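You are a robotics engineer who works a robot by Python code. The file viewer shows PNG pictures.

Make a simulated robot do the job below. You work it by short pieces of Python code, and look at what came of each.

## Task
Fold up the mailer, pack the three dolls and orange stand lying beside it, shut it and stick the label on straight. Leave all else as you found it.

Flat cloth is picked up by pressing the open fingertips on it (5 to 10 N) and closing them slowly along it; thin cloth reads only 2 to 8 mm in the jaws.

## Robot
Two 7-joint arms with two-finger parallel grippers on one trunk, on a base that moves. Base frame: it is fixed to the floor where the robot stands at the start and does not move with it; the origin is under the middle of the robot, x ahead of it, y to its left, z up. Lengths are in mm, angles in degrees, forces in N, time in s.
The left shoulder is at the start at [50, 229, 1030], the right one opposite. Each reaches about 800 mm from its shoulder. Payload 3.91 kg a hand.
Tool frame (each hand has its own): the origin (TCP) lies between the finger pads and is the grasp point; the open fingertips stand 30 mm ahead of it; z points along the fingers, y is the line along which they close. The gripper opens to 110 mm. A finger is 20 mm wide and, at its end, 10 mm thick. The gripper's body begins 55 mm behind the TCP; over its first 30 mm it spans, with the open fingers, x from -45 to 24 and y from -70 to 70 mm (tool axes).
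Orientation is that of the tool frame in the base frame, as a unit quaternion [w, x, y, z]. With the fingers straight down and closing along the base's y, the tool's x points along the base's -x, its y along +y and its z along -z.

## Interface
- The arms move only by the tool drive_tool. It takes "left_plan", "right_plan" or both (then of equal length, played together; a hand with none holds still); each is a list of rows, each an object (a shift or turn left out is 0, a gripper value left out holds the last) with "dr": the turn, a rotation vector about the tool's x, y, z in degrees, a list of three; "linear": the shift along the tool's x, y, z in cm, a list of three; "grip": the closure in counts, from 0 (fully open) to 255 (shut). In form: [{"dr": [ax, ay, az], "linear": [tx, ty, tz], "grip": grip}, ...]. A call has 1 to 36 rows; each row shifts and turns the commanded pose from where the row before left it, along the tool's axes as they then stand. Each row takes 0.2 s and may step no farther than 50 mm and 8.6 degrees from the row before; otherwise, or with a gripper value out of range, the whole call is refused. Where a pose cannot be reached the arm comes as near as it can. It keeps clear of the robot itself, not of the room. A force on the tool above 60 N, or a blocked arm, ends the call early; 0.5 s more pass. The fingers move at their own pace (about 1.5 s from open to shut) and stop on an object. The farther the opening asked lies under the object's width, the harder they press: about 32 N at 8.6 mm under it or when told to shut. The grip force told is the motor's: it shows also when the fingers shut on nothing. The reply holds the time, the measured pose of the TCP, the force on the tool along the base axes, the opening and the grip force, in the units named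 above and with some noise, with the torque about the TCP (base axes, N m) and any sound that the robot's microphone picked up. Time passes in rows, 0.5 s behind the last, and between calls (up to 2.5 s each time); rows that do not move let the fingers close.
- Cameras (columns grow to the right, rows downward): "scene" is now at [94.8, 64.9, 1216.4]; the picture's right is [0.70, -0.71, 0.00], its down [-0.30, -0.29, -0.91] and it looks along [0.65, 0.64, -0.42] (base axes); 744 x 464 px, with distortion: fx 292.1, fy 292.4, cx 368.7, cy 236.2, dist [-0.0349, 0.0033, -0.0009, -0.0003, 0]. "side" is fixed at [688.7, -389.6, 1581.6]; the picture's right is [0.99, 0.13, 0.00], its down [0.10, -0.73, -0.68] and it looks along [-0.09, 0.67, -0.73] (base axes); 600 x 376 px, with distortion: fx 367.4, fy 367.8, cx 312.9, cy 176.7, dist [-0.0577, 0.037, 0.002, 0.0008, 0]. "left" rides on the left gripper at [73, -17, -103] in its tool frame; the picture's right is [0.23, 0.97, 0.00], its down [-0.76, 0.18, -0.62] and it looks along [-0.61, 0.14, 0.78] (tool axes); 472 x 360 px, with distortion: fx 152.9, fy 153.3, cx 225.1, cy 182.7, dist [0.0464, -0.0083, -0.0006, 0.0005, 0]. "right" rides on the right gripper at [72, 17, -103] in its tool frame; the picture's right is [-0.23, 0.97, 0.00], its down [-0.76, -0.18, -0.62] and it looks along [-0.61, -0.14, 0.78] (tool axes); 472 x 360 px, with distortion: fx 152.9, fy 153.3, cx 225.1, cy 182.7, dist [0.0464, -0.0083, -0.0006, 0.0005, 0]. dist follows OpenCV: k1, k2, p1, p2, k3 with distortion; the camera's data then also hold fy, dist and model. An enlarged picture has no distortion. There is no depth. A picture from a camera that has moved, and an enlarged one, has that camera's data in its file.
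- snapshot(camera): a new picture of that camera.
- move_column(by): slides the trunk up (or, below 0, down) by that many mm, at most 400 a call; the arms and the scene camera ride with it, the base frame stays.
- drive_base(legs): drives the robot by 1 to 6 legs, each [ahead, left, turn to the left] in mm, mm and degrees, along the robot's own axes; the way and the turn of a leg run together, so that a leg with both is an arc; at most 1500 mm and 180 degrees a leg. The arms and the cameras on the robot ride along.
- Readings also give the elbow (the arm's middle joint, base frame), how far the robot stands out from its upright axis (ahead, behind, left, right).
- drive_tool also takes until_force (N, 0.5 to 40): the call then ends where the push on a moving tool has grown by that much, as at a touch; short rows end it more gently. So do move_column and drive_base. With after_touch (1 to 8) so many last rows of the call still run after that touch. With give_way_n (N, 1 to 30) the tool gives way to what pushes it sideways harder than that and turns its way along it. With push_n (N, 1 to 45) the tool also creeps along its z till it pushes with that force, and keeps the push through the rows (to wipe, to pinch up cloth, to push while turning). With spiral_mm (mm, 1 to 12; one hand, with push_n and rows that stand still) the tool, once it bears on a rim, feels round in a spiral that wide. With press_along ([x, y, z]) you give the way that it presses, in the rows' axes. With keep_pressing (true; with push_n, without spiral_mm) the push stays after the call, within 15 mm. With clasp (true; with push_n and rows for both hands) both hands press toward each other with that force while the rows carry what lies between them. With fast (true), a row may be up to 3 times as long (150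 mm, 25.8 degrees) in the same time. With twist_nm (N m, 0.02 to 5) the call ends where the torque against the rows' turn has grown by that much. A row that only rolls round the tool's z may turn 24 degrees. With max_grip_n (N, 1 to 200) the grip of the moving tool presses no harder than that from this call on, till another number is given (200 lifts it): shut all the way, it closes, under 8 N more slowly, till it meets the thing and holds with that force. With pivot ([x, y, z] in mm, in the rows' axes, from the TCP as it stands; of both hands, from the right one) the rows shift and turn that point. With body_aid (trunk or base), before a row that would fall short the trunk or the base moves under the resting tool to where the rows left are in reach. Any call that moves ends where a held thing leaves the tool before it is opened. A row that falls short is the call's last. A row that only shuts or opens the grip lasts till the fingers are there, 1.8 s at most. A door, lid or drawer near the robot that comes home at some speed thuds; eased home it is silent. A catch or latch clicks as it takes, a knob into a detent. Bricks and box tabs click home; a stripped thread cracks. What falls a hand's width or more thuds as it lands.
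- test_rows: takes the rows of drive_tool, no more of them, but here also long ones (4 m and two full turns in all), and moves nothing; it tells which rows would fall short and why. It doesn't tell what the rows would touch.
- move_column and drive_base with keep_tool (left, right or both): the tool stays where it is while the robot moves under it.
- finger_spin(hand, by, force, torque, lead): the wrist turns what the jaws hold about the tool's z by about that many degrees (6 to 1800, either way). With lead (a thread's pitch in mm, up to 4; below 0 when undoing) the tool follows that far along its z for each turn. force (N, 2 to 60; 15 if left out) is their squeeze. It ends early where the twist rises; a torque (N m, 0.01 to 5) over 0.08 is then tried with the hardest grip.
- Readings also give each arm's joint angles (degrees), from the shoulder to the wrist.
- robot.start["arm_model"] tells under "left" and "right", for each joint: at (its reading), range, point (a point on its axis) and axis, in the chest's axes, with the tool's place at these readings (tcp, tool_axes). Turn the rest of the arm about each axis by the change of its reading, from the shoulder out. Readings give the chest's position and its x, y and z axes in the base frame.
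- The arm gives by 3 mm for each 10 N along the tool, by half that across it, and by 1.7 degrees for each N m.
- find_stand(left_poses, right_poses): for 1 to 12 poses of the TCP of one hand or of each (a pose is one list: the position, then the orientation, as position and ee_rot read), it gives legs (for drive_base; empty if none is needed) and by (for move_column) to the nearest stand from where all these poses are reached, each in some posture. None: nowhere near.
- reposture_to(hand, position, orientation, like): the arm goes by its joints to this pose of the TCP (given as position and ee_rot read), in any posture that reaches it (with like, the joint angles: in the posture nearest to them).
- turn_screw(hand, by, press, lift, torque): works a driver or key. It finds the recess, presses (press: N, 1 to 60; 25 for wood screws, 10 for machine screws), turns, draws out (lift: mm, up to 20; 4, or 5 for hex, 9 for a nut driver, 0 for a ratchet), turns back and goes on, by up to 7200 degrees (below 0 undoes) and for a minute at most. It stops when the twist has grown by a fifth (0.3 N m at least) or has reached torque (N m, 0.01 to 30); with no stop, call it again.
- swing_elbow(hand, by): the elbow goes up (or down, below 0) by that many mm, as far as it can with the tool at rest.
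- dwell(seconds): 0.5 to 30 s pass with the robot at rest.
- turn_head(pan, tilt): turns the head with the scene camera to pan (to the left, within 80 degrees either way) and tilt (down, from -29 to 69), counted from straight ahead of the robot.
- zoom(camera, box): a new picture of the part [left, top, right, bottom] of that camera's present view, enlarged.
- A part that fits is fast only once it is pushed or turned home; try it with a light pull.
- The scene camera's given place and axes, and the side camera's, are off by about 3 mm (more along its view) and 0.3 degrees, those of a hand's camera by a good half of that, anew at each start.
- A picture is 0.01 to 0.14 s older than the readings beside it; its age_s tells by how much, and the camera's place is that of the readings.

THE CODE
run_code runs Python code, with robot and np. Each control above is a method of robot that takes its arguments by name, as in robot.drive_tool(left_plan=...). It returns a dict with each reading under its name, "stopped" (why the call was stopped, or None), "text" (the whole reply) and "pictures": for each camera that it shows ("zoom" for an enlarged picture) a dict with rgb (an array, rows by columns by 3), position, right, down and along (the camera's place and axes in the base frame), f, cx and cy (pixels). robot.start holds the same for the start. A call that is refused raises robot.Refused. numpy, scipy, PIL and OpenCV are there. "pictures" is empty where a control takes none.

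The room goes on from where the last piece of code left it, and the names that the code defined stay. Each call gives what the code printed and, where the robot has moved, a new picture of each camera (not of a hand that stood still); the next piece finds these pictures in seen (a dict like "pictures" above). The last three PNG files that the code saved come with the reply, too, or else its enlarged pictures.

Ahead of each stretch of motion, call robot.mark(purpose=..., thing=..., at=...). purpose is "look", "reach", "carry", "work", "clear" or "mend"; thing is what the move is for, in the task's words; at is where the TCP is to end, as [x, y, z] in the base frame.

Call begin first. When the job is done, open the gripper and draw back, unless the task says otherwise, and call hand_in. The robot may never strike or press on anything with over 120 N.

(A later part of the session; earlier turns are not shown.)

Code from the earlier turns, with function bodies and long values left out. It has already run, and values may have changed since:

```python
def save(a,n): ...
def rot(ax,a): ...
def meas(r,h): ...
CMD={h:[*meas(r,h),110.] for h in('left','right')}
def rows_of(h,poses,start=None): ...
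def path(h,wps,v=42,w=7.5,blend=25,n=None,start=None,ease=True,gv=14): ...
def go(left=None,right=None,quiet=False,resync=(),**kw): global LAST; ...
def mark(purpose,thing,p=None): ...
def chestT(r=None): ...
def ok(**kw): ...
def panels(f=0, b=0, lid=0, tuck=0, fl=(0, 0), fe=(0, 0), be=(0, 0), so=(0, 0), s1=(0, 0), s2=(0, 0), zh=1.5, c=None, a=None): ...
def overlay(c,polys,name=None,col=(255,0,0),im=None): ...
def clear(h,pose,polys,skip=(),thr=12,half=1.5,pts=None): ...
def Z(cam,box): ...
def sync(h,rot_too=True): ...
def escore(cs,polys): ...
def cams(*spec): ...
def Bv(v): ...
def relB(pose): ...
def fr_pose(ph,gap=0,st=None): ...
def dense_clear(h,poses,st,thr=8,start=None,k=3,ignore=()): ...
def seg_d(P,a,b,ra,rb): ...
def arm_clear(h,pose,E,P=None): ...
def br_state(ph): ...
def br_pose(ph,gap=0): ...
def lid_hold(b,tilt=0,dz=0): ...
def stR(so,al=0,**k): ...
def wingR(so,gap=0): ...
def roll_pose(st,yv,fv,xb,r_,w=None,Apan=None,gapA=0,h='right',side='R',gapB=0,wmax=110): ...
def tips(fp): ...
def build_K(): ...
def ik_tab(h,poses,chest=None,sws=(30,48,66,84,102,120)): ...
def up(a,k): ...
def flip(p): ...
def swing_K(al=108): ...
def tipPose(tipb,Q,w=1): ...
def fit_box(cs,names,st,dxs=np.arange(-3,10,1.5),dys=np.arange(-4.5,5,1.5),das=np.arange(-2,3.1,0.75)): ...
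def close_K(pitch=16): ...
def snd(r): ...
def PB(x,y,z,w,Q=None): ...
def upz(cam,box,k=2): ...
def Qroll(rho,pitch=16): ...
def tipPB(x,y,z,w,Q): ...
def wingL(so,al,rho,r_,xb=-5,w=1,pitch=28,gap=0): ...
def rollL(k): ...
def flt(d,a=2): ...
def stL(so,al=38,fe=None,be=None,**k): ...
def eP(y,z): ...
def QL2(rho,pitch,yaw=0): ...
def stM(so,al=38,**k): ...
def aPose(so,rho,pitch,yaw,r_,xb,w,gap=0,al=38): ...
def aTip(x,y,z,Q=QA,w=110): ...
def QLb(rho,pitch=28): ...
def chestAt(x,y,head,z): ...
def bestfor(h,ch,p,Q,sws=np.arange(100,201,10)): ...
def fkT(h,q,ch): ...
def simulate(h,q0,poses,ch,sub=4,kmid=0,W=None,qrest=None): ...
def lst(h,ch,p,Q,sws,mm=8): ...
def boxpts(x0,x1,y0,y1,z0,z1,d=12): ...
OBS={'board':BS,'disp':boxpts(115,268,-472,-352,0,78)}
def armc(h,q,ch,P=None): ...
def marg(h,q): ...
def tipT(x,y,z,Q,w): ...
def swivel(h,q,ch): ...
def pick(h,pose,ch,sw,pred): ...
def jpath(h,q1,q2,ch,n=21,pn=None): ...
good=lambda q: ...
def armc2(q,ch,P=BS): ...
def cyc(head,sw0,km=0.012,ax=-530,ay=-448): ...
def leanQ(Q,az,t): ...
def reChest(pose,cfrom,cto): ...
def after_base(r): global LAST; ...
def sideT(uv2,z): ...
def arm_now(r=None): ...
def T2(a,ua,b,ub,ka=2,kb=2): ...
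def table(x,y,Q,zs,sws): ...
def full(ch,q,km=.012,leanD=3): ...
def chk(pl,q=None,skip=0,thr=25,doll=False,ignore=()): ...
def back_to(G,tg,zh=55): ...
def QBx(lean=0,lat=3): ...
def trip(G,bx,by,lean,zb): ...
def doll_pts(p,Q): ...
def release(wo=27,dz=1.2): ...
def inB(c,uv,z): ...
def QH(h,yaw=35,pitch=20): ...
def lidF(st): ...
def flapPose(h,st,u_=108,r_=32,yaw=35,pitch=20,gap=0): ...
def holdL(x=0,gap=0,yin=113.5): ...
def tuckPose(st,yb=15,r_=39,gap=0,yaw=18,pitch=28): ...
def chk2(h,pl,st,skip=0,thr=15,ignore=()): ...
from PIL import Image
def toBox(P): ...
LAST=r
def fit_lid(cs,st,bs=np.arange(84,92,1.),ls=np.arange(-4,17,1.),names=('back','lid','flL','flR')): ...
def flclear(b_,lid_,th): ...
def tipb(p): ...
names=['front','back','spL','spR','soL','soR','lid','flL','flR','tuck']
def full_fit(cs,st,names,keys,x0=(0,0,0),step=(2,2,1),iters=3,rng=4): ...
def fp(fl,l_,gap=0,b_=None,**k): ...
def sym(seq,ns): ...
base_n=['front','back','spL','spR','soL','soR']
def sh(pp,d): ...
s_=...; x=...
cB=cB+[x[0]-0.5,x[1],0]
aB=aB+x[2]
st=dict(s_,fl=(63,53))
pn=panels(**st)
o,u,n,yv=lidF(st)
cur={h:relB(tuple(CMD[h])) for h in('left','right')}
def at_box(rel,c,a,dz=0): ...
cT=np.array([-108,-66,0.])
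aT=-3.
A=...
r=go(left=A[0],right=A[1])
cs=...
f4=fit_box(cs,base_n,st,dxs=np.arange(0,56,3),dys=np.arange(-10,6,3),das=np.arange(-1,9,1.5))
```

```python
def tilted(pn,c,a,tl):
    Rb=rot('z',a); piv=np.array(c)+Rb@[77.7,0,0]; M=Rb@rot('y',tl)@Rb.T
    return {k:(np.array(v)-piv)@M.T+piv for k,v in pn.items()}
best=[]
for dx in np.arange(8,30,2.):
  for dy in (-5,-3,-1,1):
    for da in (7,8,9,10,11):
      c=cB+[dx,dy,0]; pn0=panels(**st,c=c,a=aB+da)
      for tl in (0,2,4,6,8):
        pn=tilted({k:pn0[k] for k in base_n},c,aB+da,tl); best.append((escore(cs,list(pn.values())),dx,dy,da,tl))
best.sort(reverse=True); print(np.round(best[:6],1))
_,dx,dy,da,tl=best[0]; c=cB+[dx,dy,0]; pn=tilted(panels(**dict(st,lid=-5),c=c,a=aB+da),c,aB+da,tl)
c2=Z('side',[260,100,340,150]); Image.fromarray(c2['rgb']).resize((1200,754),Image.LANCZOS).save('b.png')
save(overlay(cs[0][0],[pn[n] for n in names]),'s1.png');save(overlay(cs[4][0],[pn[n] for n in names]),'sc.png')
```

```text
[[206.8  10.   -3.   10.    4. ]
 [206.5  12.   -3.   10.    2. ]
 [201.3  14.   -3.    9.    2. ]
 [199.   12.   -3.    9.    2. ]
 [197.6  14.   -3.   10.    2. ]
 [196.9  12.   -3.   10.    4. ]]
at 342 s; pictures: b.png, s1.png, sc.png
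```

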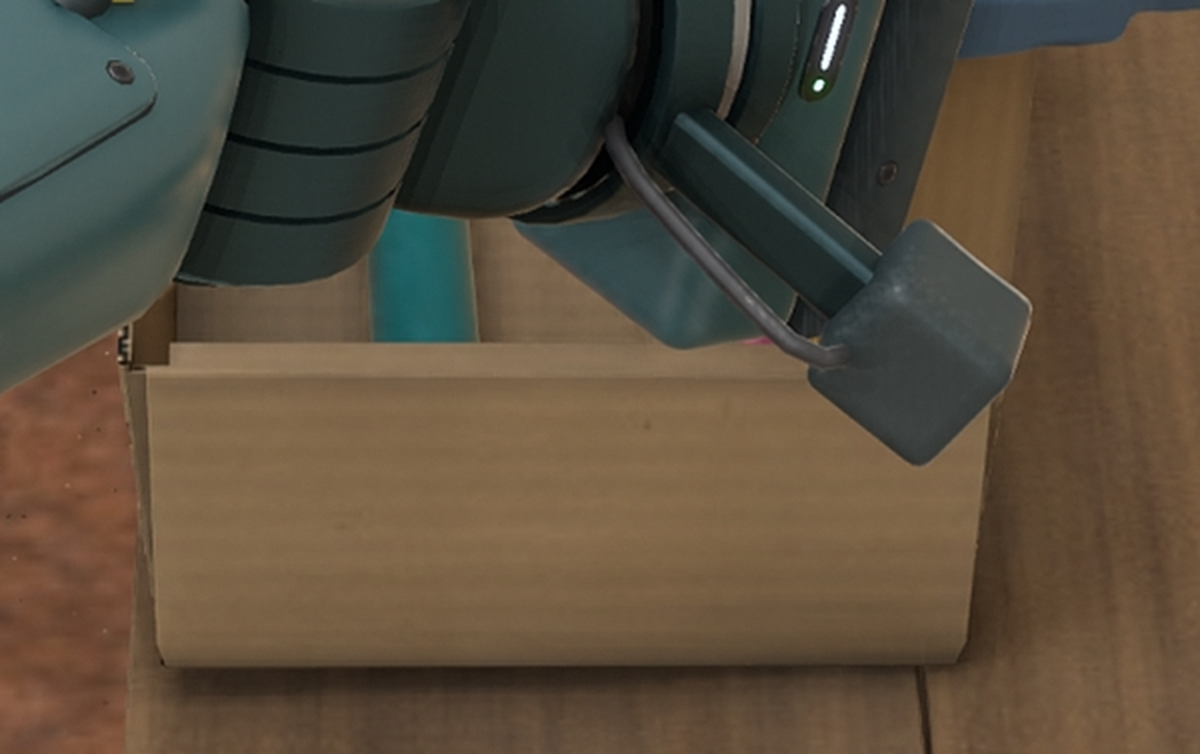

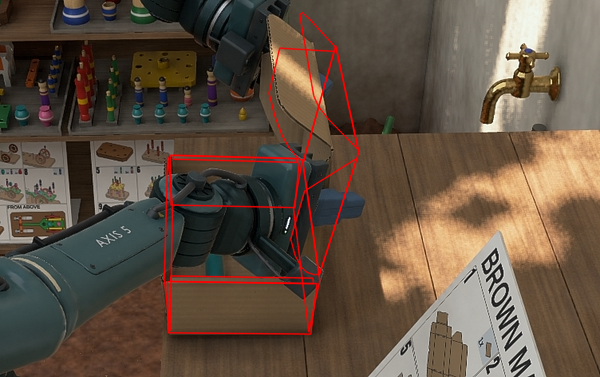

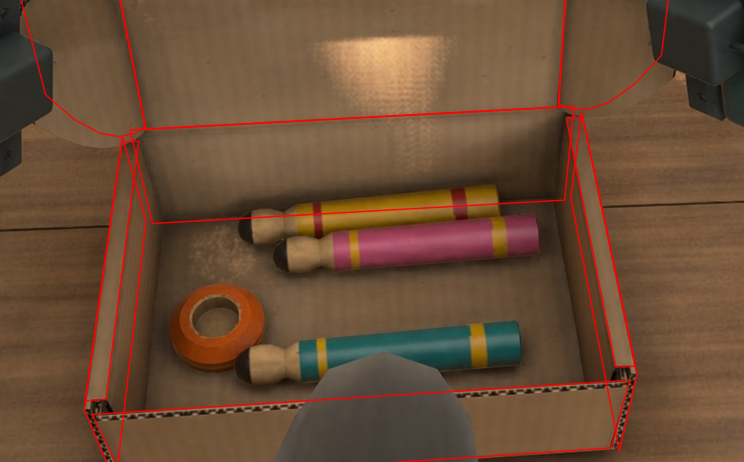

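```python
def pn_t(s,x): c=cB+[x[0],x[1],0]; return tilted(panels(**s,c=c,a=aB+x[2]),c,aB+x[2],x[3])
def fit_t(cs,s,x,names,its=4):
    s=dict(s); x=list(x)
    sc=lambda s,x:(lambda pn:escore(cs,[pn[n] for n in names]))(pn_t(s,x))
    for it in range(its):
        f=1 if it<2 else .5
        for key,idx,d in [('lid',None,2),('fl',0,3),('fl',1,3),('tuck',None,2),('b',None,1)]:
            def mod(v):
                q=dict(s)
                if idx is None: q[key]=s[key]+v
                else: t=list(s[key]); t[idx]+=v; q[key]=tuple(t)
                return q
            s=mod(float(max(np.arange(-4,5)*d*f,key=lambda v:sc(mod(v),x))))
        b_=max(((sc(s,[x[0]+i*f,x[1]+j*f,x[2]+k*.5*f,max(0,x[3]+m*.7*f)]),i,j,k,m) for i in(-1,0,1) for j in(-1,0,1) for k in(-1,0,1) for m in(-1,0,1)))
        x=[x[0]+b_[1]*f,x[1]+b_[2]*f,x[2]+b_[3]*.5*f,max(0,x[3]+b_[4]*.7*f)]
        print(round(b_[0],1),np.round(x,1),{k:s[k] for k in('b','lid','tuck','fl')})
    return s,x
s_,x=fit_t(cs,dict(st,lid=4,fl=(52,52),tuck=58),(12,-3,9.5,2),names)
pn=pn_t(s_,x)
save(overlay(cs[0][0],[pn[n] for n in names]),'s1.png');save(overlay(cs[3][0],[pn[n] for n in names]),'sc.png')
a=np.array(overlay(cs[1][0],[pn['flL'],pn['soL']]))[...,:3]; b_=np.array(overlay(cs[2][0],[pn['flR'],pn['soR']]))[...,:3]; im=np.concatenate([a,b_],1); Image.fromarray(im).resize((im.shape[1]*3//2,im.shape[0]*3//2),Image.LANCZOS).save('h.png')
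for h,k in(('left','flL'),('right','flR')):
    p,Q=meas(LAST,h); print(h,((pn[k]-p)@Q).round(0).tolist()[5:8],clear(h,(p,Q,1),pn,thr=10))
```

```text
371.8 [11. -2. 10.  2.] {'b': 86.0, 'lid': 2.0, 'tuck': 56.0, 'fl': (61.0, 64.0)}
372.4 [11. -2. 10.  2.] {'b': 86.0, 'lid': 2.0, 'tuck': 56.0, 'fl': (64.0, 67.0)}
386.1 [11.5 -2.5 10.2  2. ] {'b': 86.0, 'lid': 2.0, 'tuck': 55.0, 'fl': (62.5, 67.0)}
386.7 [11.5 -2.5 10.2  2. ] {'b': 86.0, 'lid': 2.0, 'tuck': 56.0, 'fl': (62.5, 67.0)}
left [[-20.0, -44.0, -42.0], [-18.0, 9.0, -58.0], [-11.0, 47.0, -5.0]] {'f+:lid': 1.0, 'f-:lid': 1.4, 'F+:lid': 0.3, 'F-:lid': 4.6, 'f+:flL': 0.9, 'f-:flL': 1.4, 'F+:flL': -0.1, 'F-:flL': 1.1, 'body:flL': -4.3}
right [[-40.0, 45.0, -37.0], [-38.0, -8.0, -53.0], [-23.0, -45.0, -1.0]] {}
at 342 s; pictures: s1.png, sc.png, h.png
```

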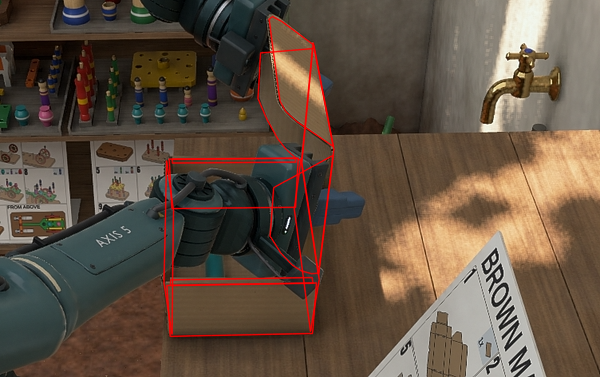

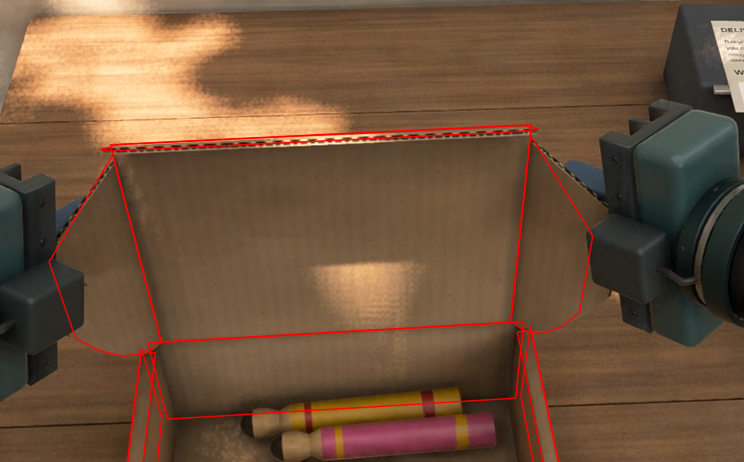

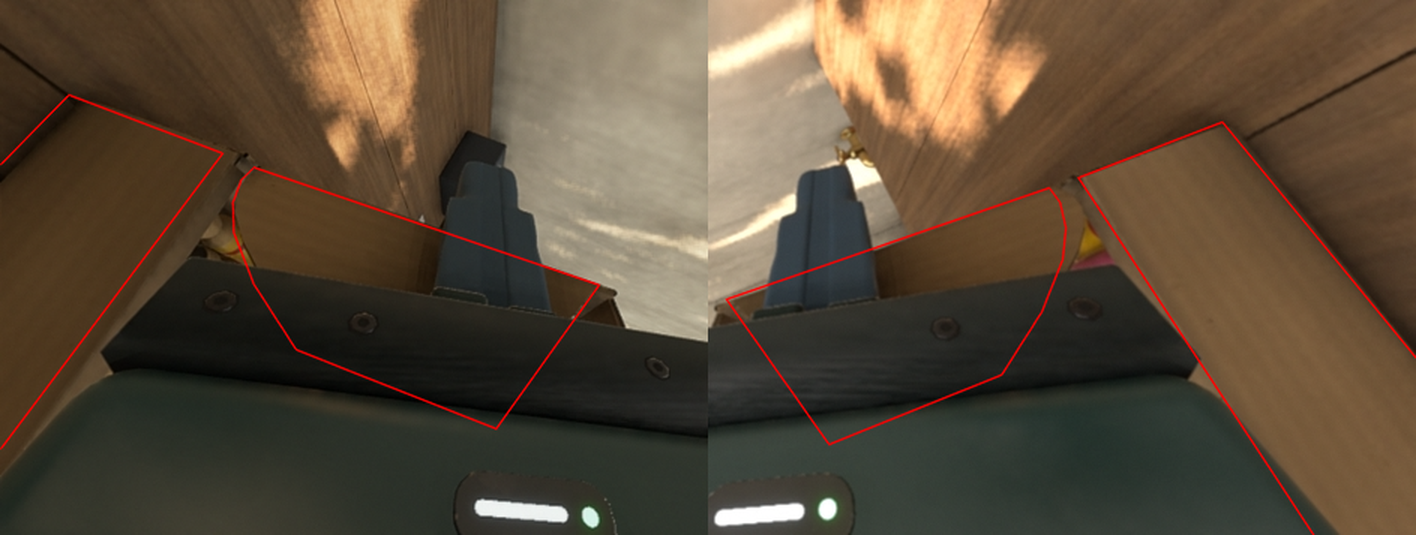

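```python
cB=cB+[x[0],x[1],0]; aB=aB+x[2]; print(cB,aB)
st=dict(s_,lid=2,fl=(23,17),tuck=57,b=86)
for yaw in (8,10,12,14):
  out={}
  for th,l_ in((20,3),(60,10),(97,15),(97,35),(97,48),(97,55),(96,65)):
    s=dict(st,lid=l_,fl=(th,th)); p=flapPose('right',s,u_=108,r_=42,yaw=yaw,pitch=20)
    for k,v in clear('right',p,panels(**s),thr=16).items():
        if not(k[0] in 'fF'): out[k]=min(out.get(k,(99,)),(v,th,l_))
  print(yaw,out)
KW=dict(u_=108,r_=42,yaw=12,pitch=20)
preL=flapPose('left',st,gap=10,**KW); preR=flapPose('right',st,gap=10,**KW); print(tipb(preL),tipb(preR))
pls=[]
for h,s,pre in(('left',1,preL),('right',-1,preR)):
    p0,Q0,_=CMD[h]; print(h,tipb(CMD[h]))
    rel=[(p0+Bv([dx,s*dy,dz]),Q0,1) for dx,dy,dz in((1,4,0),(5,12,1),(12,22,2),(20,32,3),(24,46,4))]
    mid=(pre[0]+Bv([18,s*12,0]),QH(h,20,20),1)
    pl=rel+path(h,[mid,pre],start=rel[-1],v=18,w=6,blend=10,n=6); pls.append(pl)
    print([tipb(p).tolist() for p in pl]); chk2(h,pl,st,skip=4)
print(ok(left=pls[0],right=pls[1]))
```

```text
[-146.5  -63.5    0. ] 1.4000000000000004
8 {'body:tuck': (13.7, 96, 65)}
10 {'body:tuck': (15.0, 96, 65)}
12 {}
14 {}
[ 84.2 181.1 181.6] [  90.2 -183.3  181.4]
left [112.8 105.8 159.8]
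[[113.8, 109.8, 159.8], [117.8, 117.8, 160.8], [124.8, 127.8, 161.8], [132.8, 137.8, 162.8], [136.8, 151.8, 163.8], [131.8, 157.1, 166.3], [121.7, 167.8, 171.4], [111.5, 178.5, 176.5], [100.0, 186.6, 181.0], [89.6, 183.7, 181.6], [84.2, 181.1, 181.6]]
left 11 margin 12 [ 34.  66. -67. 132. -16. -55.  -5.] {'body:flL': (9.9, 4), 'f+:flL': (10.2, 10), 'f-:flL': (10.3, 10), 'F+:flL': (10.0, 10), 'F-:flL': (11.0, 10)}
right [ 119.  -115.6  162.8]
[[120.0, -119.6, 162.8], [124.0, -127.6, 163.8], [131.0, -137.6, 164.8], [139.0, -147.6, 165.8], [143.0, -161.6, 166.8], [137.8, -166.0, 169.0], [127.3, -174.8, 173.3], [116.6, -183.7, 177.6], [105.8, -189.1, 180.9], [95.5, -185.8, 181.4], [90.2, -183.3, 181.4]]
right 11 margin 19 [ 53.  56. -84. 125. -12. -54.  -5.] {'f+:flR': (10.3, 10), 'f-:flR': (10.2, 10), 'F+:flR': (11.0, 10), 'F-:flR': (10.0, 10)}
test 11 rows, step 1 : every row is in reach
True
at 342 s; pictures: scene, side
```

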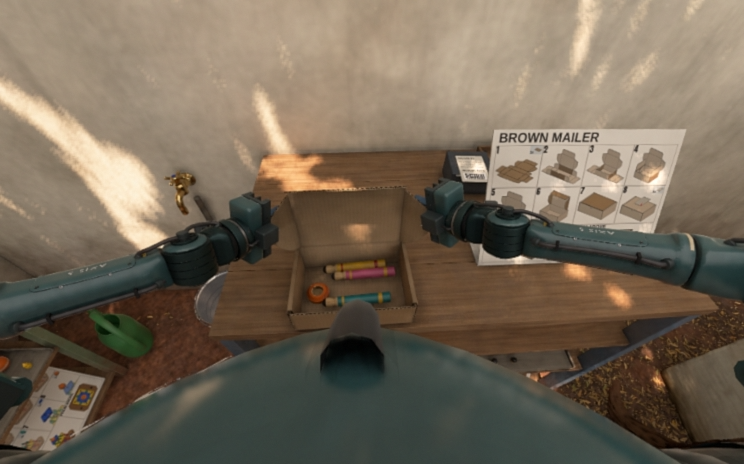

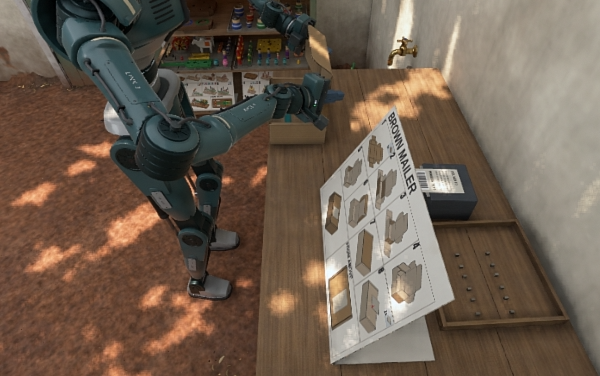

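```python
FS=[((23,17),2),((40,38),3),((60,60),5),((80,80),8),((97,97),14),((97,97),26),((97,97),38),((97,97),50),((97,97),58),((96,96),65)]
for k,h in enumerate(('left','right')):
    full=pls[k]+[flapPose(h,dict(st,fl=fl,lid=l_),**KW) for fl,l_ in FS]
    qs=simulate(h,LAST[h+'_joint angles'],full,chestT(),sub=2,kmid=.012)
    for i in (10,13,15,17,20): 
        q=qs[min(len(qs)-1,(i+1)*len(qs)//len(full)-1)]; print(h,i,np.round(q).astype(int).tolist(),round(marg(h,q)))
    print(robot.test_rows(**{h+'_plan':rows_of(h,full)})['text'][:400])
print([j['range'] for j in robot.start['arm_model']['left']['joints']] if 'joints' in robot.start['arm_model']['left'] else robot.start['arm_model']['left'].keys())
```

```text
left 10 [34, 66, -67, 132, -16, -55, -5] 12
left 13 [30, 60, -69, 137, -21, -65, -7] 7
left 15 [27, 53, -71, 139, -26, -72, -10] 5
left 17 [20, 53, -75, 138, -37, -72, -6] 6
left 20 [14, 52, -77, 131, -48, -69, 1] 13
every row is in reach
right 10 [53, 56, -84, 125, -12, -54, -5] 19
right 13 [48, 51, -84, 132, -17, -65, -6] 12
right 15 [44, 45, -86, 133, -21, -72, -8] 11
right 17 [37, 46, -89, 133, -32, -72, -5] 11
right 20 [30, 46, -91, 127, -42, -69, 1] 17
every row is in reach
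dict_keys(['at', 'range', 'point', 'axis', 'slides', 'tcp', 'tool_axes'])
at 342 s; pictures: scene, side
```

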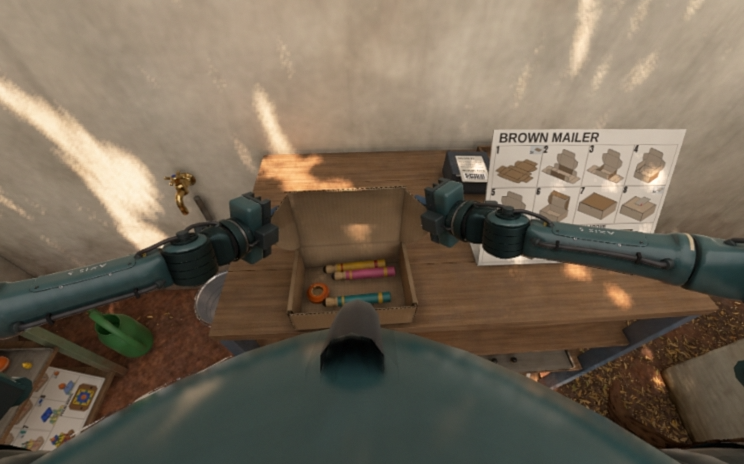

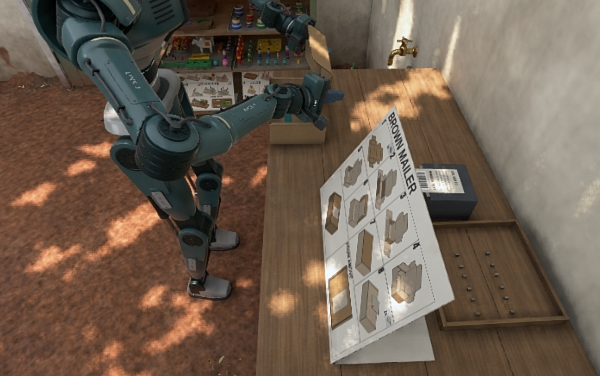

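```python
KW=dict(u_=110,r_=42,yaw=14,pitch=13)
preL=flapPose('left',st,gap=10,**KW); preR=flapPose('right',st,gap=10,**KW); print(tipb(preL),tipb(preR))
pls=[]; good=True
for h,s,pre in(('left',1,preL),('right',-1,preR)):
    p0,Q0,_=CMD[h]
    rel=[(p0+Bv([dx,s*dy,dz]),Q0,1) for dx,dy,dz in((1,4,0),(5,12,1),(12,22,2),(20,32,3),(24,46,4))]
    mid=(pre[0]+Bv([18,s*12,0]),QH(h,22,16),1)
    pl=rel+path(h,[mid,pre],start=rel[-1],v=18,w=6,blend=10,n=6); pls.append(pl); chk2(h,pl,st,skip=4)
    full=[flapPose(h,dict(st,fl=fl,lid=l_),**KW) for fl,l_ in FS]
    qs=simulate(h,LAST[h+'_joint angles'],pl+full,chestT(),sub=2,kmid=.012); m=min(marg(h,q) for q in qs); print('margin all',round(m)); good&=m>6
    print({k:v for k,v in clear(h,full[-1],panels(**dict(st,fl=(96,96),lid=65)),thr=14).items()},tipb(full[-1]))
if good and ok(left=pls[0],right=pls[1]):
    mark('mend','mailer lid side flaps',preR[0])
    r=go(left=pls[0]+[pls[0][-1]],right=pls[1]+[pls[1][-1]]); snd(r)
    cs=cams(('side',[270,20,370,160]),('left',[40,80,300,300]),('right',[190,80,472,300]),('scene',[260,150,460,280]),('scene',[275,215,435,325]))
    f4=fit_box(cs,base_n,st,dxs=np.arange(-15,21,3),dys=np.arange(-9,10,3),das=np.arange(-6,6.1,1.5)); print(f4)
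```

```text
[ 84.8 180.1 183.6] [  90.8 -182.3  183.4]
left 11 margin 14 [ 25.  65. -62. 130. -30. -50.   2.] {'body:flL': (9.9, 4), 'f+:flL': (10.0, 10), 'f-:flL': (10.1, 10), 'F+:flL': (10.4, 10), 'F-:flL': (11.3, 10)}
margin all 8
{'F-:front': 10.9, 'f-:feL': 7.8, 'F-:feL': 9.1, 'f+:flL': 0.2, 'f-:flL': 1.4, 'F+:flL': 9.1, 'F-:flL': 11.2, 'f-:soL': 6.4, 'F-:soL': 7.6, 'f-:spL': 6.3, 'F-:spL': 7.5, 'f-:inL': 6.2, 'F-:inL': 7.5} [-33.3 115.2  90.1]
right 11 margin 21 [ 43.  56. -76. 123. -25. -48.  -1.] {'f+:flR': (10.1, 10), 'f-:flR': (10.0, 10), 'F+:flR': (11.3, 10), 'F-:flR': (10.4, 10)}
margin all 12
{'F+:front': 10.9, 'f+:feR': 7.8, 'F+:feR': 9.1, 'f+:flR': 1.4, 'f-:flR': 0.2, 'F+:flR': 11.2, 'F-:flR': 9.1, 'f+:soR': 6.4, 'F+:soR': 7.6, 'f+:spR': 6.1, 'F+:spR': 7.4, 'f+:inR': 6.1, 'F+:inR': 7.4} [ -33.3 -115.2   90.1]
test 11 rows, step 1 : every row is in reach
t 344.8 stopped: None
 left: p [-93.8 125.3 190.2] -cmd [ 0.9  0.3 -0.2] rot err [-0.2 -0.1  0.1] F [-1.  -1.1 -0.2] T [-0.02 -0.03  0.01] w 0.0 gf 24.8 q [27, 66, -64, 130, -31, -51, 3] elb [-418.  423.  297.]
 right: p [ -80.4 -250.6  189.1] -cmd [-0.9  0.6 -1.1] rot err [-0.1 -0.2  0.1] F [-0.6  0.5 -0.5] T [ 0.01 -0.01  0.01] w 0.1 gf 22.0 q [48, 57, -83, 123, -26, -49, 3] elb [-394. -564.  298.]
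  | left joints allow a turn about the tool's z of: [190.0, -280.0]
  | right joints allow a turn about the tool's z of: [280.0, -210.0]
  | stops so far: 1
[[217.1   0.    0.    0. ]
 [203.5   0.    0.   -1.5]
 [197.5   3.    0.    0. ]
 [193.2  -3.    0.    0. ]]
at 345 s; pictures: scene, right, left, side, 742_zoom.png, 743_zoom.png, 744_zoom.png
```

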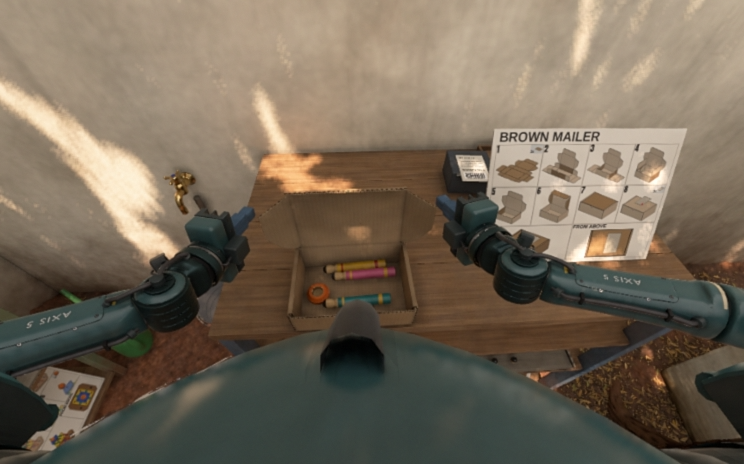

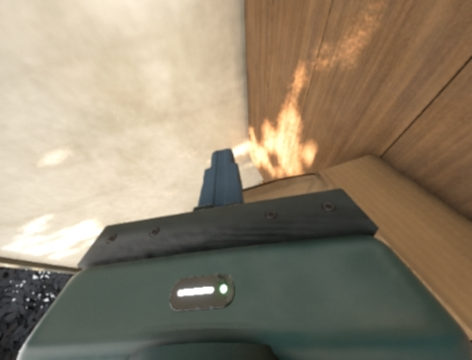

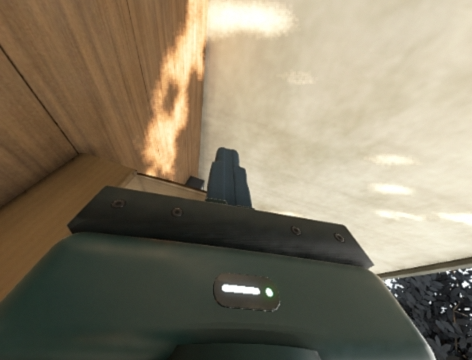

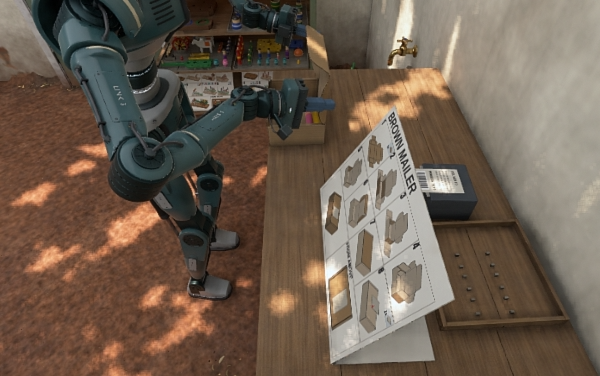

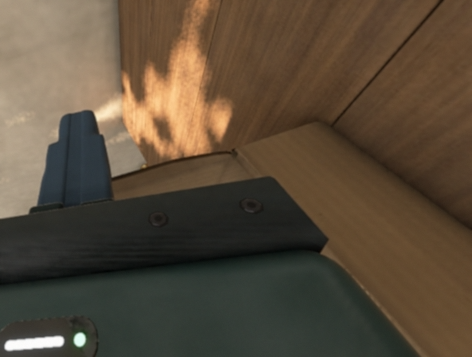

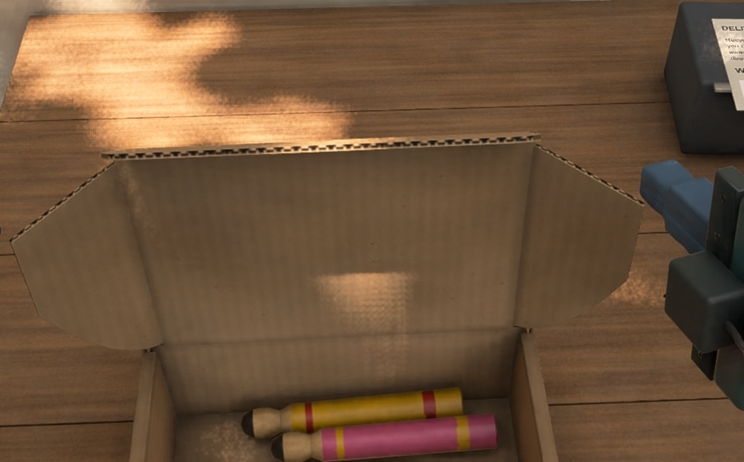

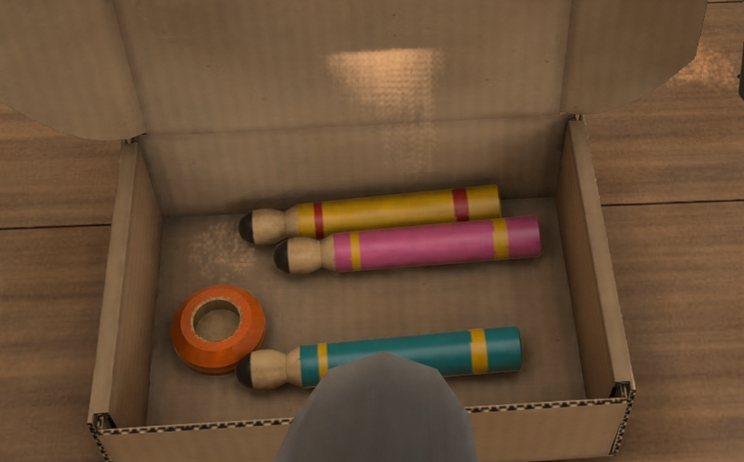

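```python
s_,x=full_fit(cs,st,names,[('lid',None,1.5),('fl',0,2),('fl',1,2),('tuck',None,2)],x0=(0,0,0),step=(1,1,.5),iters=3)
pn=panels(**s_,c=cB+[x[0],x[1],0],a=aB+x[2])
save(overlay(cs[0][0],[pn[n] for n in names]),'s1.png');save(overlay(cs[3][0],[pn[n] for n in names]),'sc.png')
cl=Z('left',[110,130,260,245]); cr=Z('right',[210,125,360,240])
a=np.array(overlay(cl,[pn['flL'],pn['soL']]))[...,:3]; b_=np.array(overlay(cr,[pn['flR'],pn['soR']]))[...,:3]; im=np.concatenate([a,b_],1); Image.fromarray(im).resize((im.shape[1]*3//2,im.shape[0]*3//2),Image.LANCZOS).save('h.png')
print(chestT()[0] if isinstance(chestT(),tuple) else chestT())
```

```text
399.1 [0, 0, 0.0] {'b': 86, 'lid': 2.0, 'tuck': 53.0, 'fl': (31.0, 25.0)}
406.0 [0.0, 0.0, -0.25] {'b': 86, 'lid': 2.0, 'tuck': 53.0, 'fl': (34.0, 28.0)}
406.6 [0.0, 0.0, -0.25] {'b': 86, 'lid': 2.0, 'tuck': 53.0, 'fl': (37.0, 28.0)}
[-560.76666276  -75.693064    421.5       ]
at 345 s; pictures: s1.png, sc.png, h.png
```

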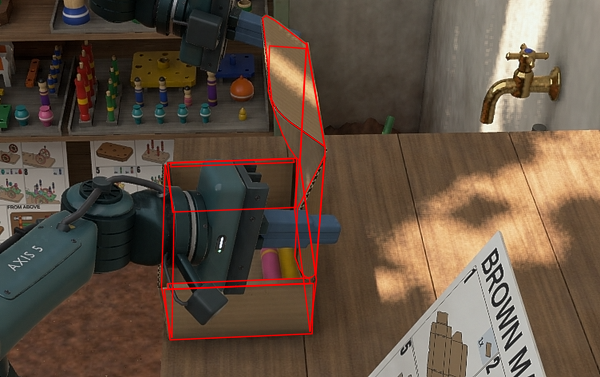

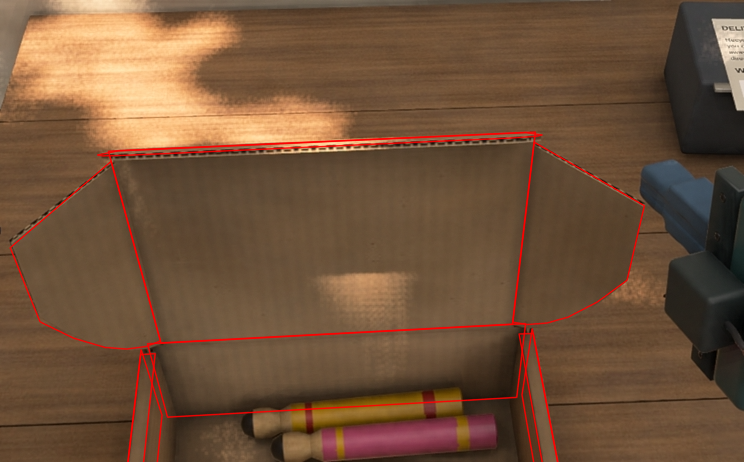

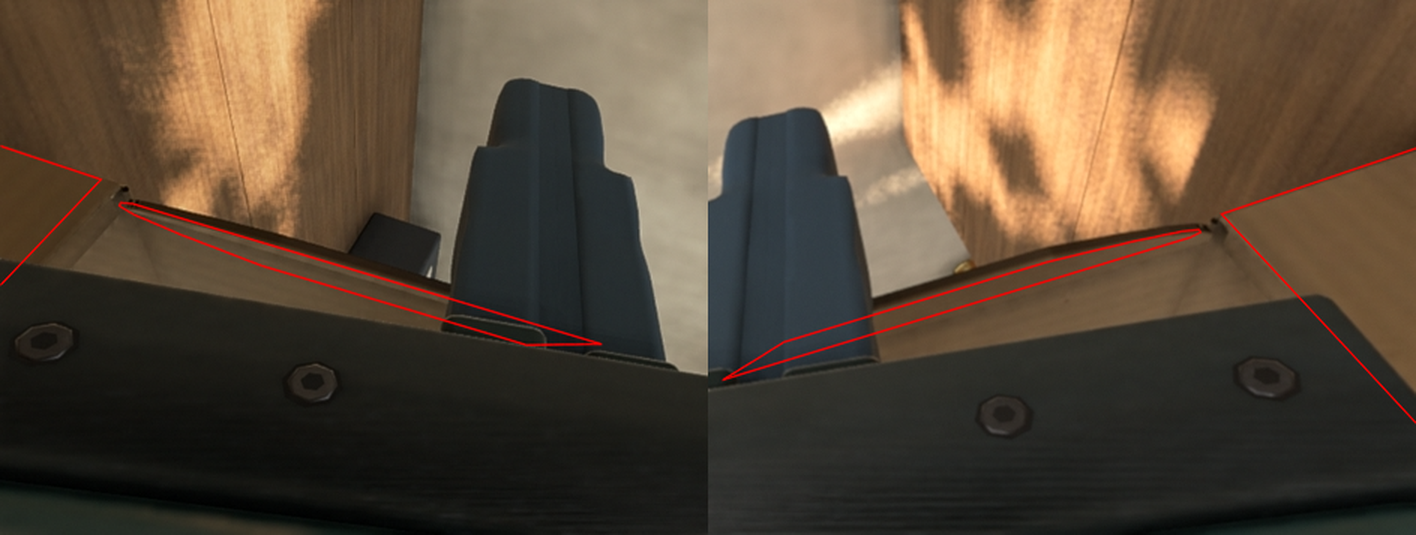

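```python
aB+=-0.25; cB=cB+[0.5,0,0]; st=dict(s_,fl=(30,24.5),tuck=55,lid=2)
sync('left',False); sync('right',False); CMD['left'][2]=CMD['right'][2]=1.
def fp(fl,l_,gap=0,**k):
    s=dict(st,lid=l_,fl=fl); kw=dict(KW,**k); return flapPose('left',s,gap=gap,**kw),flapPose('right',s,gap=gap,**kw)
seq=[sh(fp((30,24.5),2,gap=1),[0,-.8,0]),sh(fp((40,37),2,gap=-.5),[0,-.8,0]),sh(fp((55,54),2.5,gap=-1.5),[0,-.8,0]),sh(fp((70,70),3,gap=-1.5),[0,-.8,0]),sh(fp((84,84),4,gap=-2),[0,-.8,0])]
for a,b_ in seq: print(tipb(a),tipb(b_))
plL,plR=sym(seq,[3,2,2,2,2])
print(ok(left=plL,right=plR))
mark('work','mailer lid side flaps',seq[-1][1][0])
r=go(left=plL+[plL[-1]],right=plR+[plR[-1]]); snd(r)
cs=cams(('side',[270,20,370,160]),('left',[40,80,300,300]),('right',[190,80,472,300]),('scene',[260,170,460,300]),('scene',[275,215,435,325]))
f4=fit_box(cs,base_n,st,dxs=np.arange(-24,16,3),dys=np.arange(-9,10,3),das=np.arange(-6,6.1,1.5)); print(f4)
s_,x=full_fit(cs,dict(st,lid=4,fl=(84,84)),names,[('lid',None,2),('fl',0,3),('fl',1,3)],x0=tuple(f4[0][1:]),step=(1,1,.5),iters=3)
pn=panels(**s_,c=cB+[x[0],x[1],0],a=aB+x[2])
def pics(cs,pn):
    save(overlay(cs[0][0],[pn[n] for n in names]),'s1.png');save(overlay(cs[3][0],[pn[n] for n in names]),'sc.png')
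    a=np.array(overlay(cs[1][0],[pn['flL'],pn['soL']]))[...,:3]; b_=np.array(overlay(cs[2][0],[pn['flR'],pn['soR']]))[...,:3]; im=np.concatenate([a,b_],1); Image.fromarray(im).resize((im.shape[1]*3//2,im.shape[0]*3//2),Image.LANCZOS).save('h.png')
pics(cs,pn)
```

```text
[ 75.9 167.2 183.9] [  81.1 -171.5  183.7]
[ 66.8 159.6 184.2] [  69.3 -163.2  184.1]
[ 54.7 146.7 184.3] [  55.3 -149.2  184.3]
[ 46.3 132.5 184.2] [  46.3 -134.1  184.2]
[ 41.4 120.  183.5] [  41.4 -121.6  183.5]
test 11 rows, step 1 : every row is in reach
True
t 347.6 stopped: None
 left: p [-137.    65.2  189.7] -cmd [-1.5  1.3 -0.6] rot err [-0.3  0.3 -0.2] F [ 0.9  1.7 -0.1] T [0.02 0.01 0.03] w 0.0 gf 24.5 q [26, 56, -70, 135, -35, -64, -5] elb [-402.  391.  255.]
 right: p [-130.2 -194.2  191.2] -cmd [ 0.1 -2.3  0.9] rot err [-0.2  0.3  0.1] F [ 0.8 -2.2  0.4] T [-0.04  0.02 -0.08] w 0.1 gf 22.5 q [43, 48, -85, 130, -30, -64, -3] elb [-382. -532.  263.]
  | left joints allow a turn about the tool's z of: [210.0, -260.0]
  | right joints allow a turn about the tool's z of: [250.0, -210.0]
  | stops so far: 1
[[203.6   0.    0.   -1.5]
 [192.7   3.    0.   -3. ]
 [192.   -3.    0.    0. ]
 [191.7  12.    0.   -1.5]]
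430.9 [np.float64(-2.0), np.float64(1.0), np.float64(-0.5)] {'b': 86, 'lid': 4.0, 'tuck': 55, 'fl': (87.0, 87.0)}
431.4 [np.float64(-2.0), np.float64(1.0), np.float64(-0.5)] {'b': 86, 'lid': 4.0, 'tuck': 55, 'fl': (87.0, 85.5)}
431.4 [np.float64(-2.0), np.float64(1.0), np.float64(-0.5)] {'b': 86, 'lid': 4.0, 'tuck': 55, 'fl': (87.0, 85.5)}
at 348 s; pictures: scene, right, left, side, s1.png, sc.png, h.png
```

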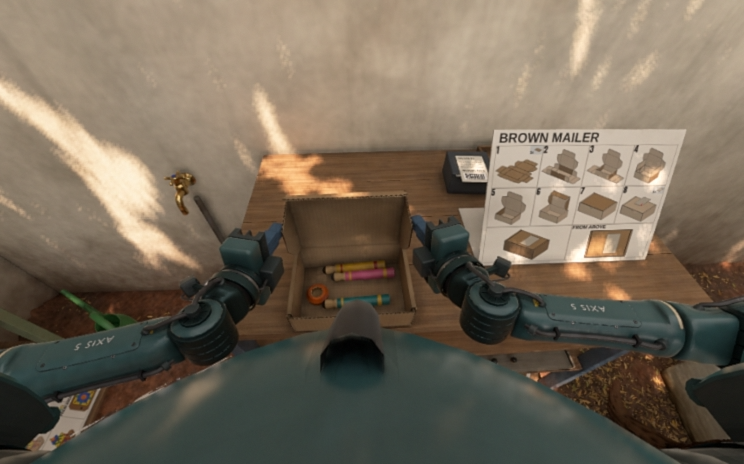

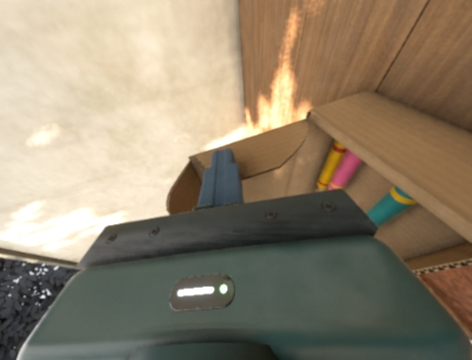

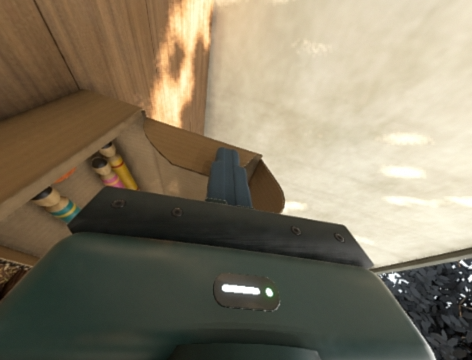

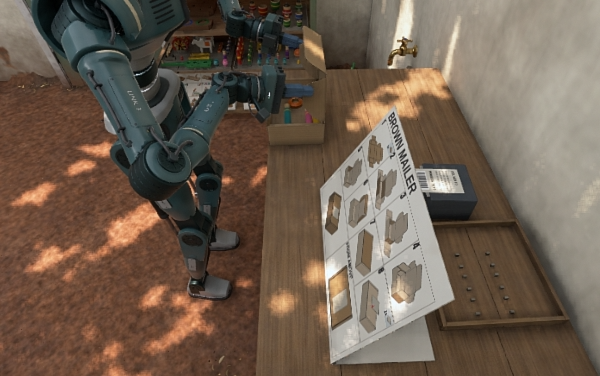

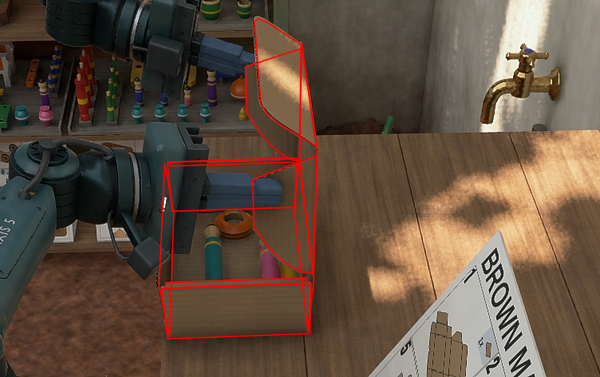

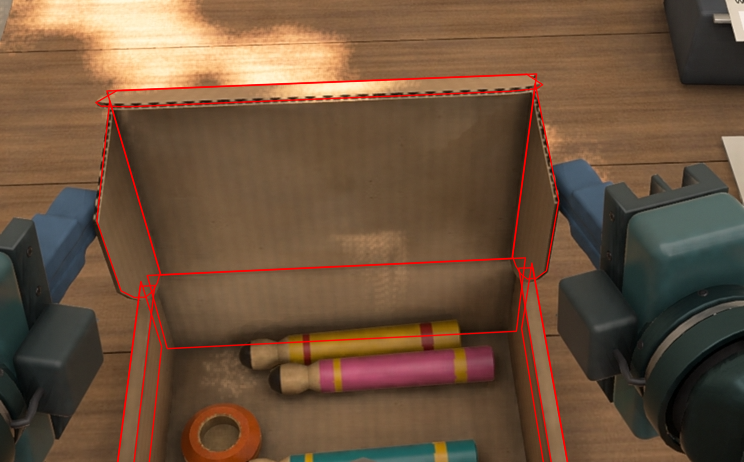

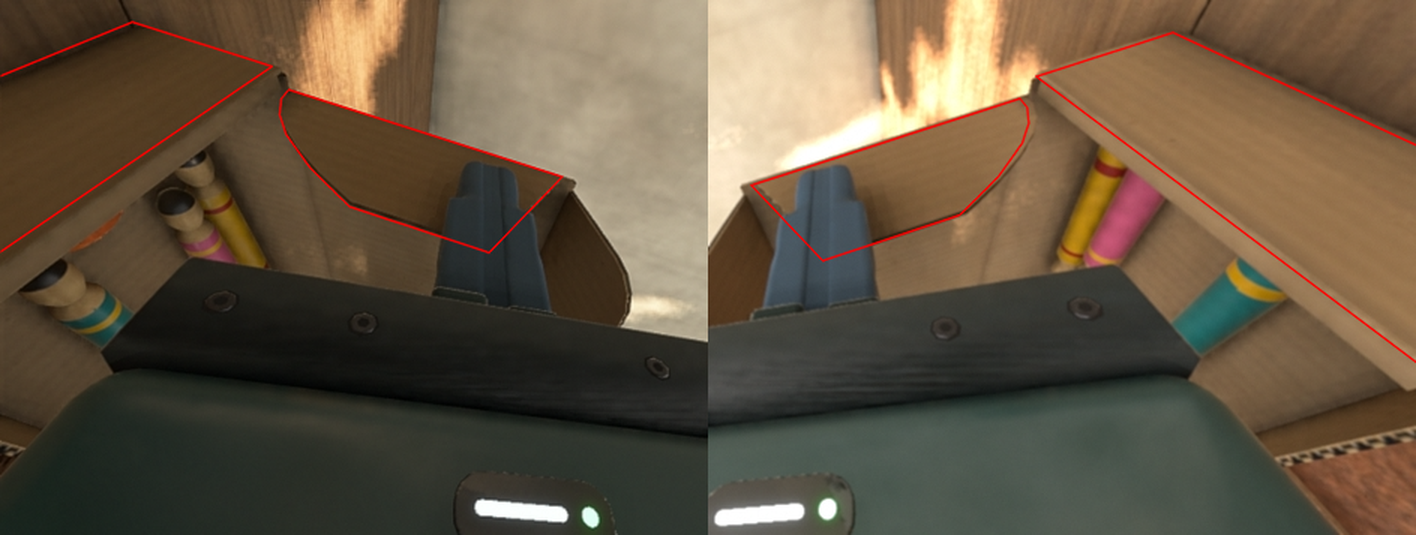

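```python
cB=cB+[x[0]+0.5,x[1],0]; aB=aB+x[2]; st=dict(s_); print(cB,aB)
KW.update(r_=39,u_=110)
m=fp((86.5,85.5),4); off=[]
for k,h in enumerate(('left','right')):
    print(h,'meas',tipb(meas(LAST,h)),'cmd',tipb(CMD[h]),'model',tipb(m[k])); off.append(tipb(CMD[h])-tipb(m[k]))
print(off)
def fq(fl,l_):
    a,b_=fp(fl,l_); return ((a[0]+Bv([0,off[0][1]-.5,0]),a[1],1),(b_[0]+Bv([0,off[1][1]+.5,0]),b_[1],1))
seq=[fq((93,93),6),fq((98,98),13),fq((98,98),22),fq((98,98),32),fq((98,98),42),fq((98,98),51),fq((98,98),59),fq((97,97),65)]
for a,b_ in seq: print(tipb(a),tipb(b_))
plL,plR=sym(seq,[1,2,2,2,2,2,2,2])
s=dict(st,lid=65,fl=(97,97)); print(clear('left',plL[-1],panels(**s),thr=10))
if ok(left=plL,right=plR):
    mark('work','mailer lid',seq[-1][1][0])
    r=go(left=plL+[plL[-1]],right=plR+[plR[-1]]); snd(r)
    cs=cams(('side',[260,50,360,160]),('left',[40,40,340,300]),('right',[150,40,472,300]),('scene',[260,210,460,340]),('scene',[275,230,435,340]))
    f4=fit_box(cs,['front','spL','spR','soL','soR'],st,dxs=np.arange(-24,16,3),dys=np.arange(-9,10,3),das=np.arange(-6,6.1,1.5)); print(f4)
    s_,x=full_fit(cs,dict(st,lid=62,fl=(96,96)),names,[('lid',None,2),('tuck',None,2),('fl',0,2),('fl',1,2)],x0=tuple(f4[0][1:]),step=(1,1,.5),iters=3)
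    pics(cs,panels(**s_,c=cB+[x[0],x[1],0],a=aB+x[2]))
```

```text
[-147.5  -62.5    0. ] 0.6500000000000004
left meas [ 40.4 120.9 183.1] cmd [ 41.9 119.4 183.5] model [ 44.4 120.9 183.5]
right meas [  44.1 -124.7  184.3] cmd [  44.  -122.3  183.5] model [  44.5 -121.5  183.5]
[array([-2.5, -1.5,  0. ]), array([-0.5, -0.8,  0. ])]
[ 40.4 114.5 182.1] [  40.4 -116.8  182.1]
[ 27.6 111.9 176.1] [  27.6 -114.2  176.1]
[ 12.2 111.8 166.1] [  12.2 -114.1  166.1]
[ -2.8 112.3 152.3] [  -2.8 -114.6  152.3]
[-15.2 112.1 136.2] [ -15.2 -114.4  136.2]
[-23.8 112.5 120. ] [ -23.8 -114.8  120. ]
[-29.3 112.6 104.6] [ -29.3 -114.9  104.6]
[-31.9 113.1  92.7] [ -31.9 -115.4   92.7]
{'f+:flL': -1.2, 'f-:flL': 0.1, 'F+:flL': 7.3, 'F-:flL': 9.4, 'f-:soL': 9.0, 'f-:spL': 8.8, 'f-:inL': 8.8}
test 15 rows, step 1 : every row is in reach
t 351.1 stopped: None
 left: p [-209.4   57.8   98.4] -cmd [-0.3  0.8 -1. ] rot err [-0.1  0.1  0. ] F [0.  0.6 0.1] T [ 0.02 -0.    0.04] w 0.0 gf 25.0 q [12, 53, -79, 127, -60, -65, 8] elb [-446.  384.  222.]
 right: p [-206.6 -187.    99. ] -cmd [-0.2 -1.4 -0.4] rot err [-0.1  0.2  0.3] F [ 0.7  0.5 -0.4] T [ 0.04  0.01 -0.03] w 0.1 gf 22.5 q [30, 46, -94, 124, -53, -69, 8] elb [-419. -521.  221.]
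  | left joints allow a turn about the tool's z of: [190.0, -240.0]
  | right joints allow a turn about the tool's z of: [210.0, -210.0]
  | stops so far: 1
[[240.1   0.    0.    0. ]
 [231.9  -3.    0.    0. ]
 [220.4   0.    0.   -1.5]
 [218.1  -3.    0.    1.5]]
435.5 [np.float64(-2.0), np.float64(0.0), np.float64(0.0)] {'b': 86, 'lid': 62.0, 'tuck': 55.0, 'fl': (98.0, 96.0)}
450.1 [np.float64(-1.0), np.float64(0.5), np.float64(0.0)] {'b': 86, 'lid': 59.0, 'tuck': 51.0, 'fl': (101.0, 96.0)}
450.2 [np.float64(-1.0), np.float64(0.5), np.float64(0.0)] {'b': 86, 'lid': 59.0, 'tuck': 50.0, 'fl': (101.0, 96.0)}
at 351 s; pictures: scene, right, left, side, s1.png, sc.png, h.png
```

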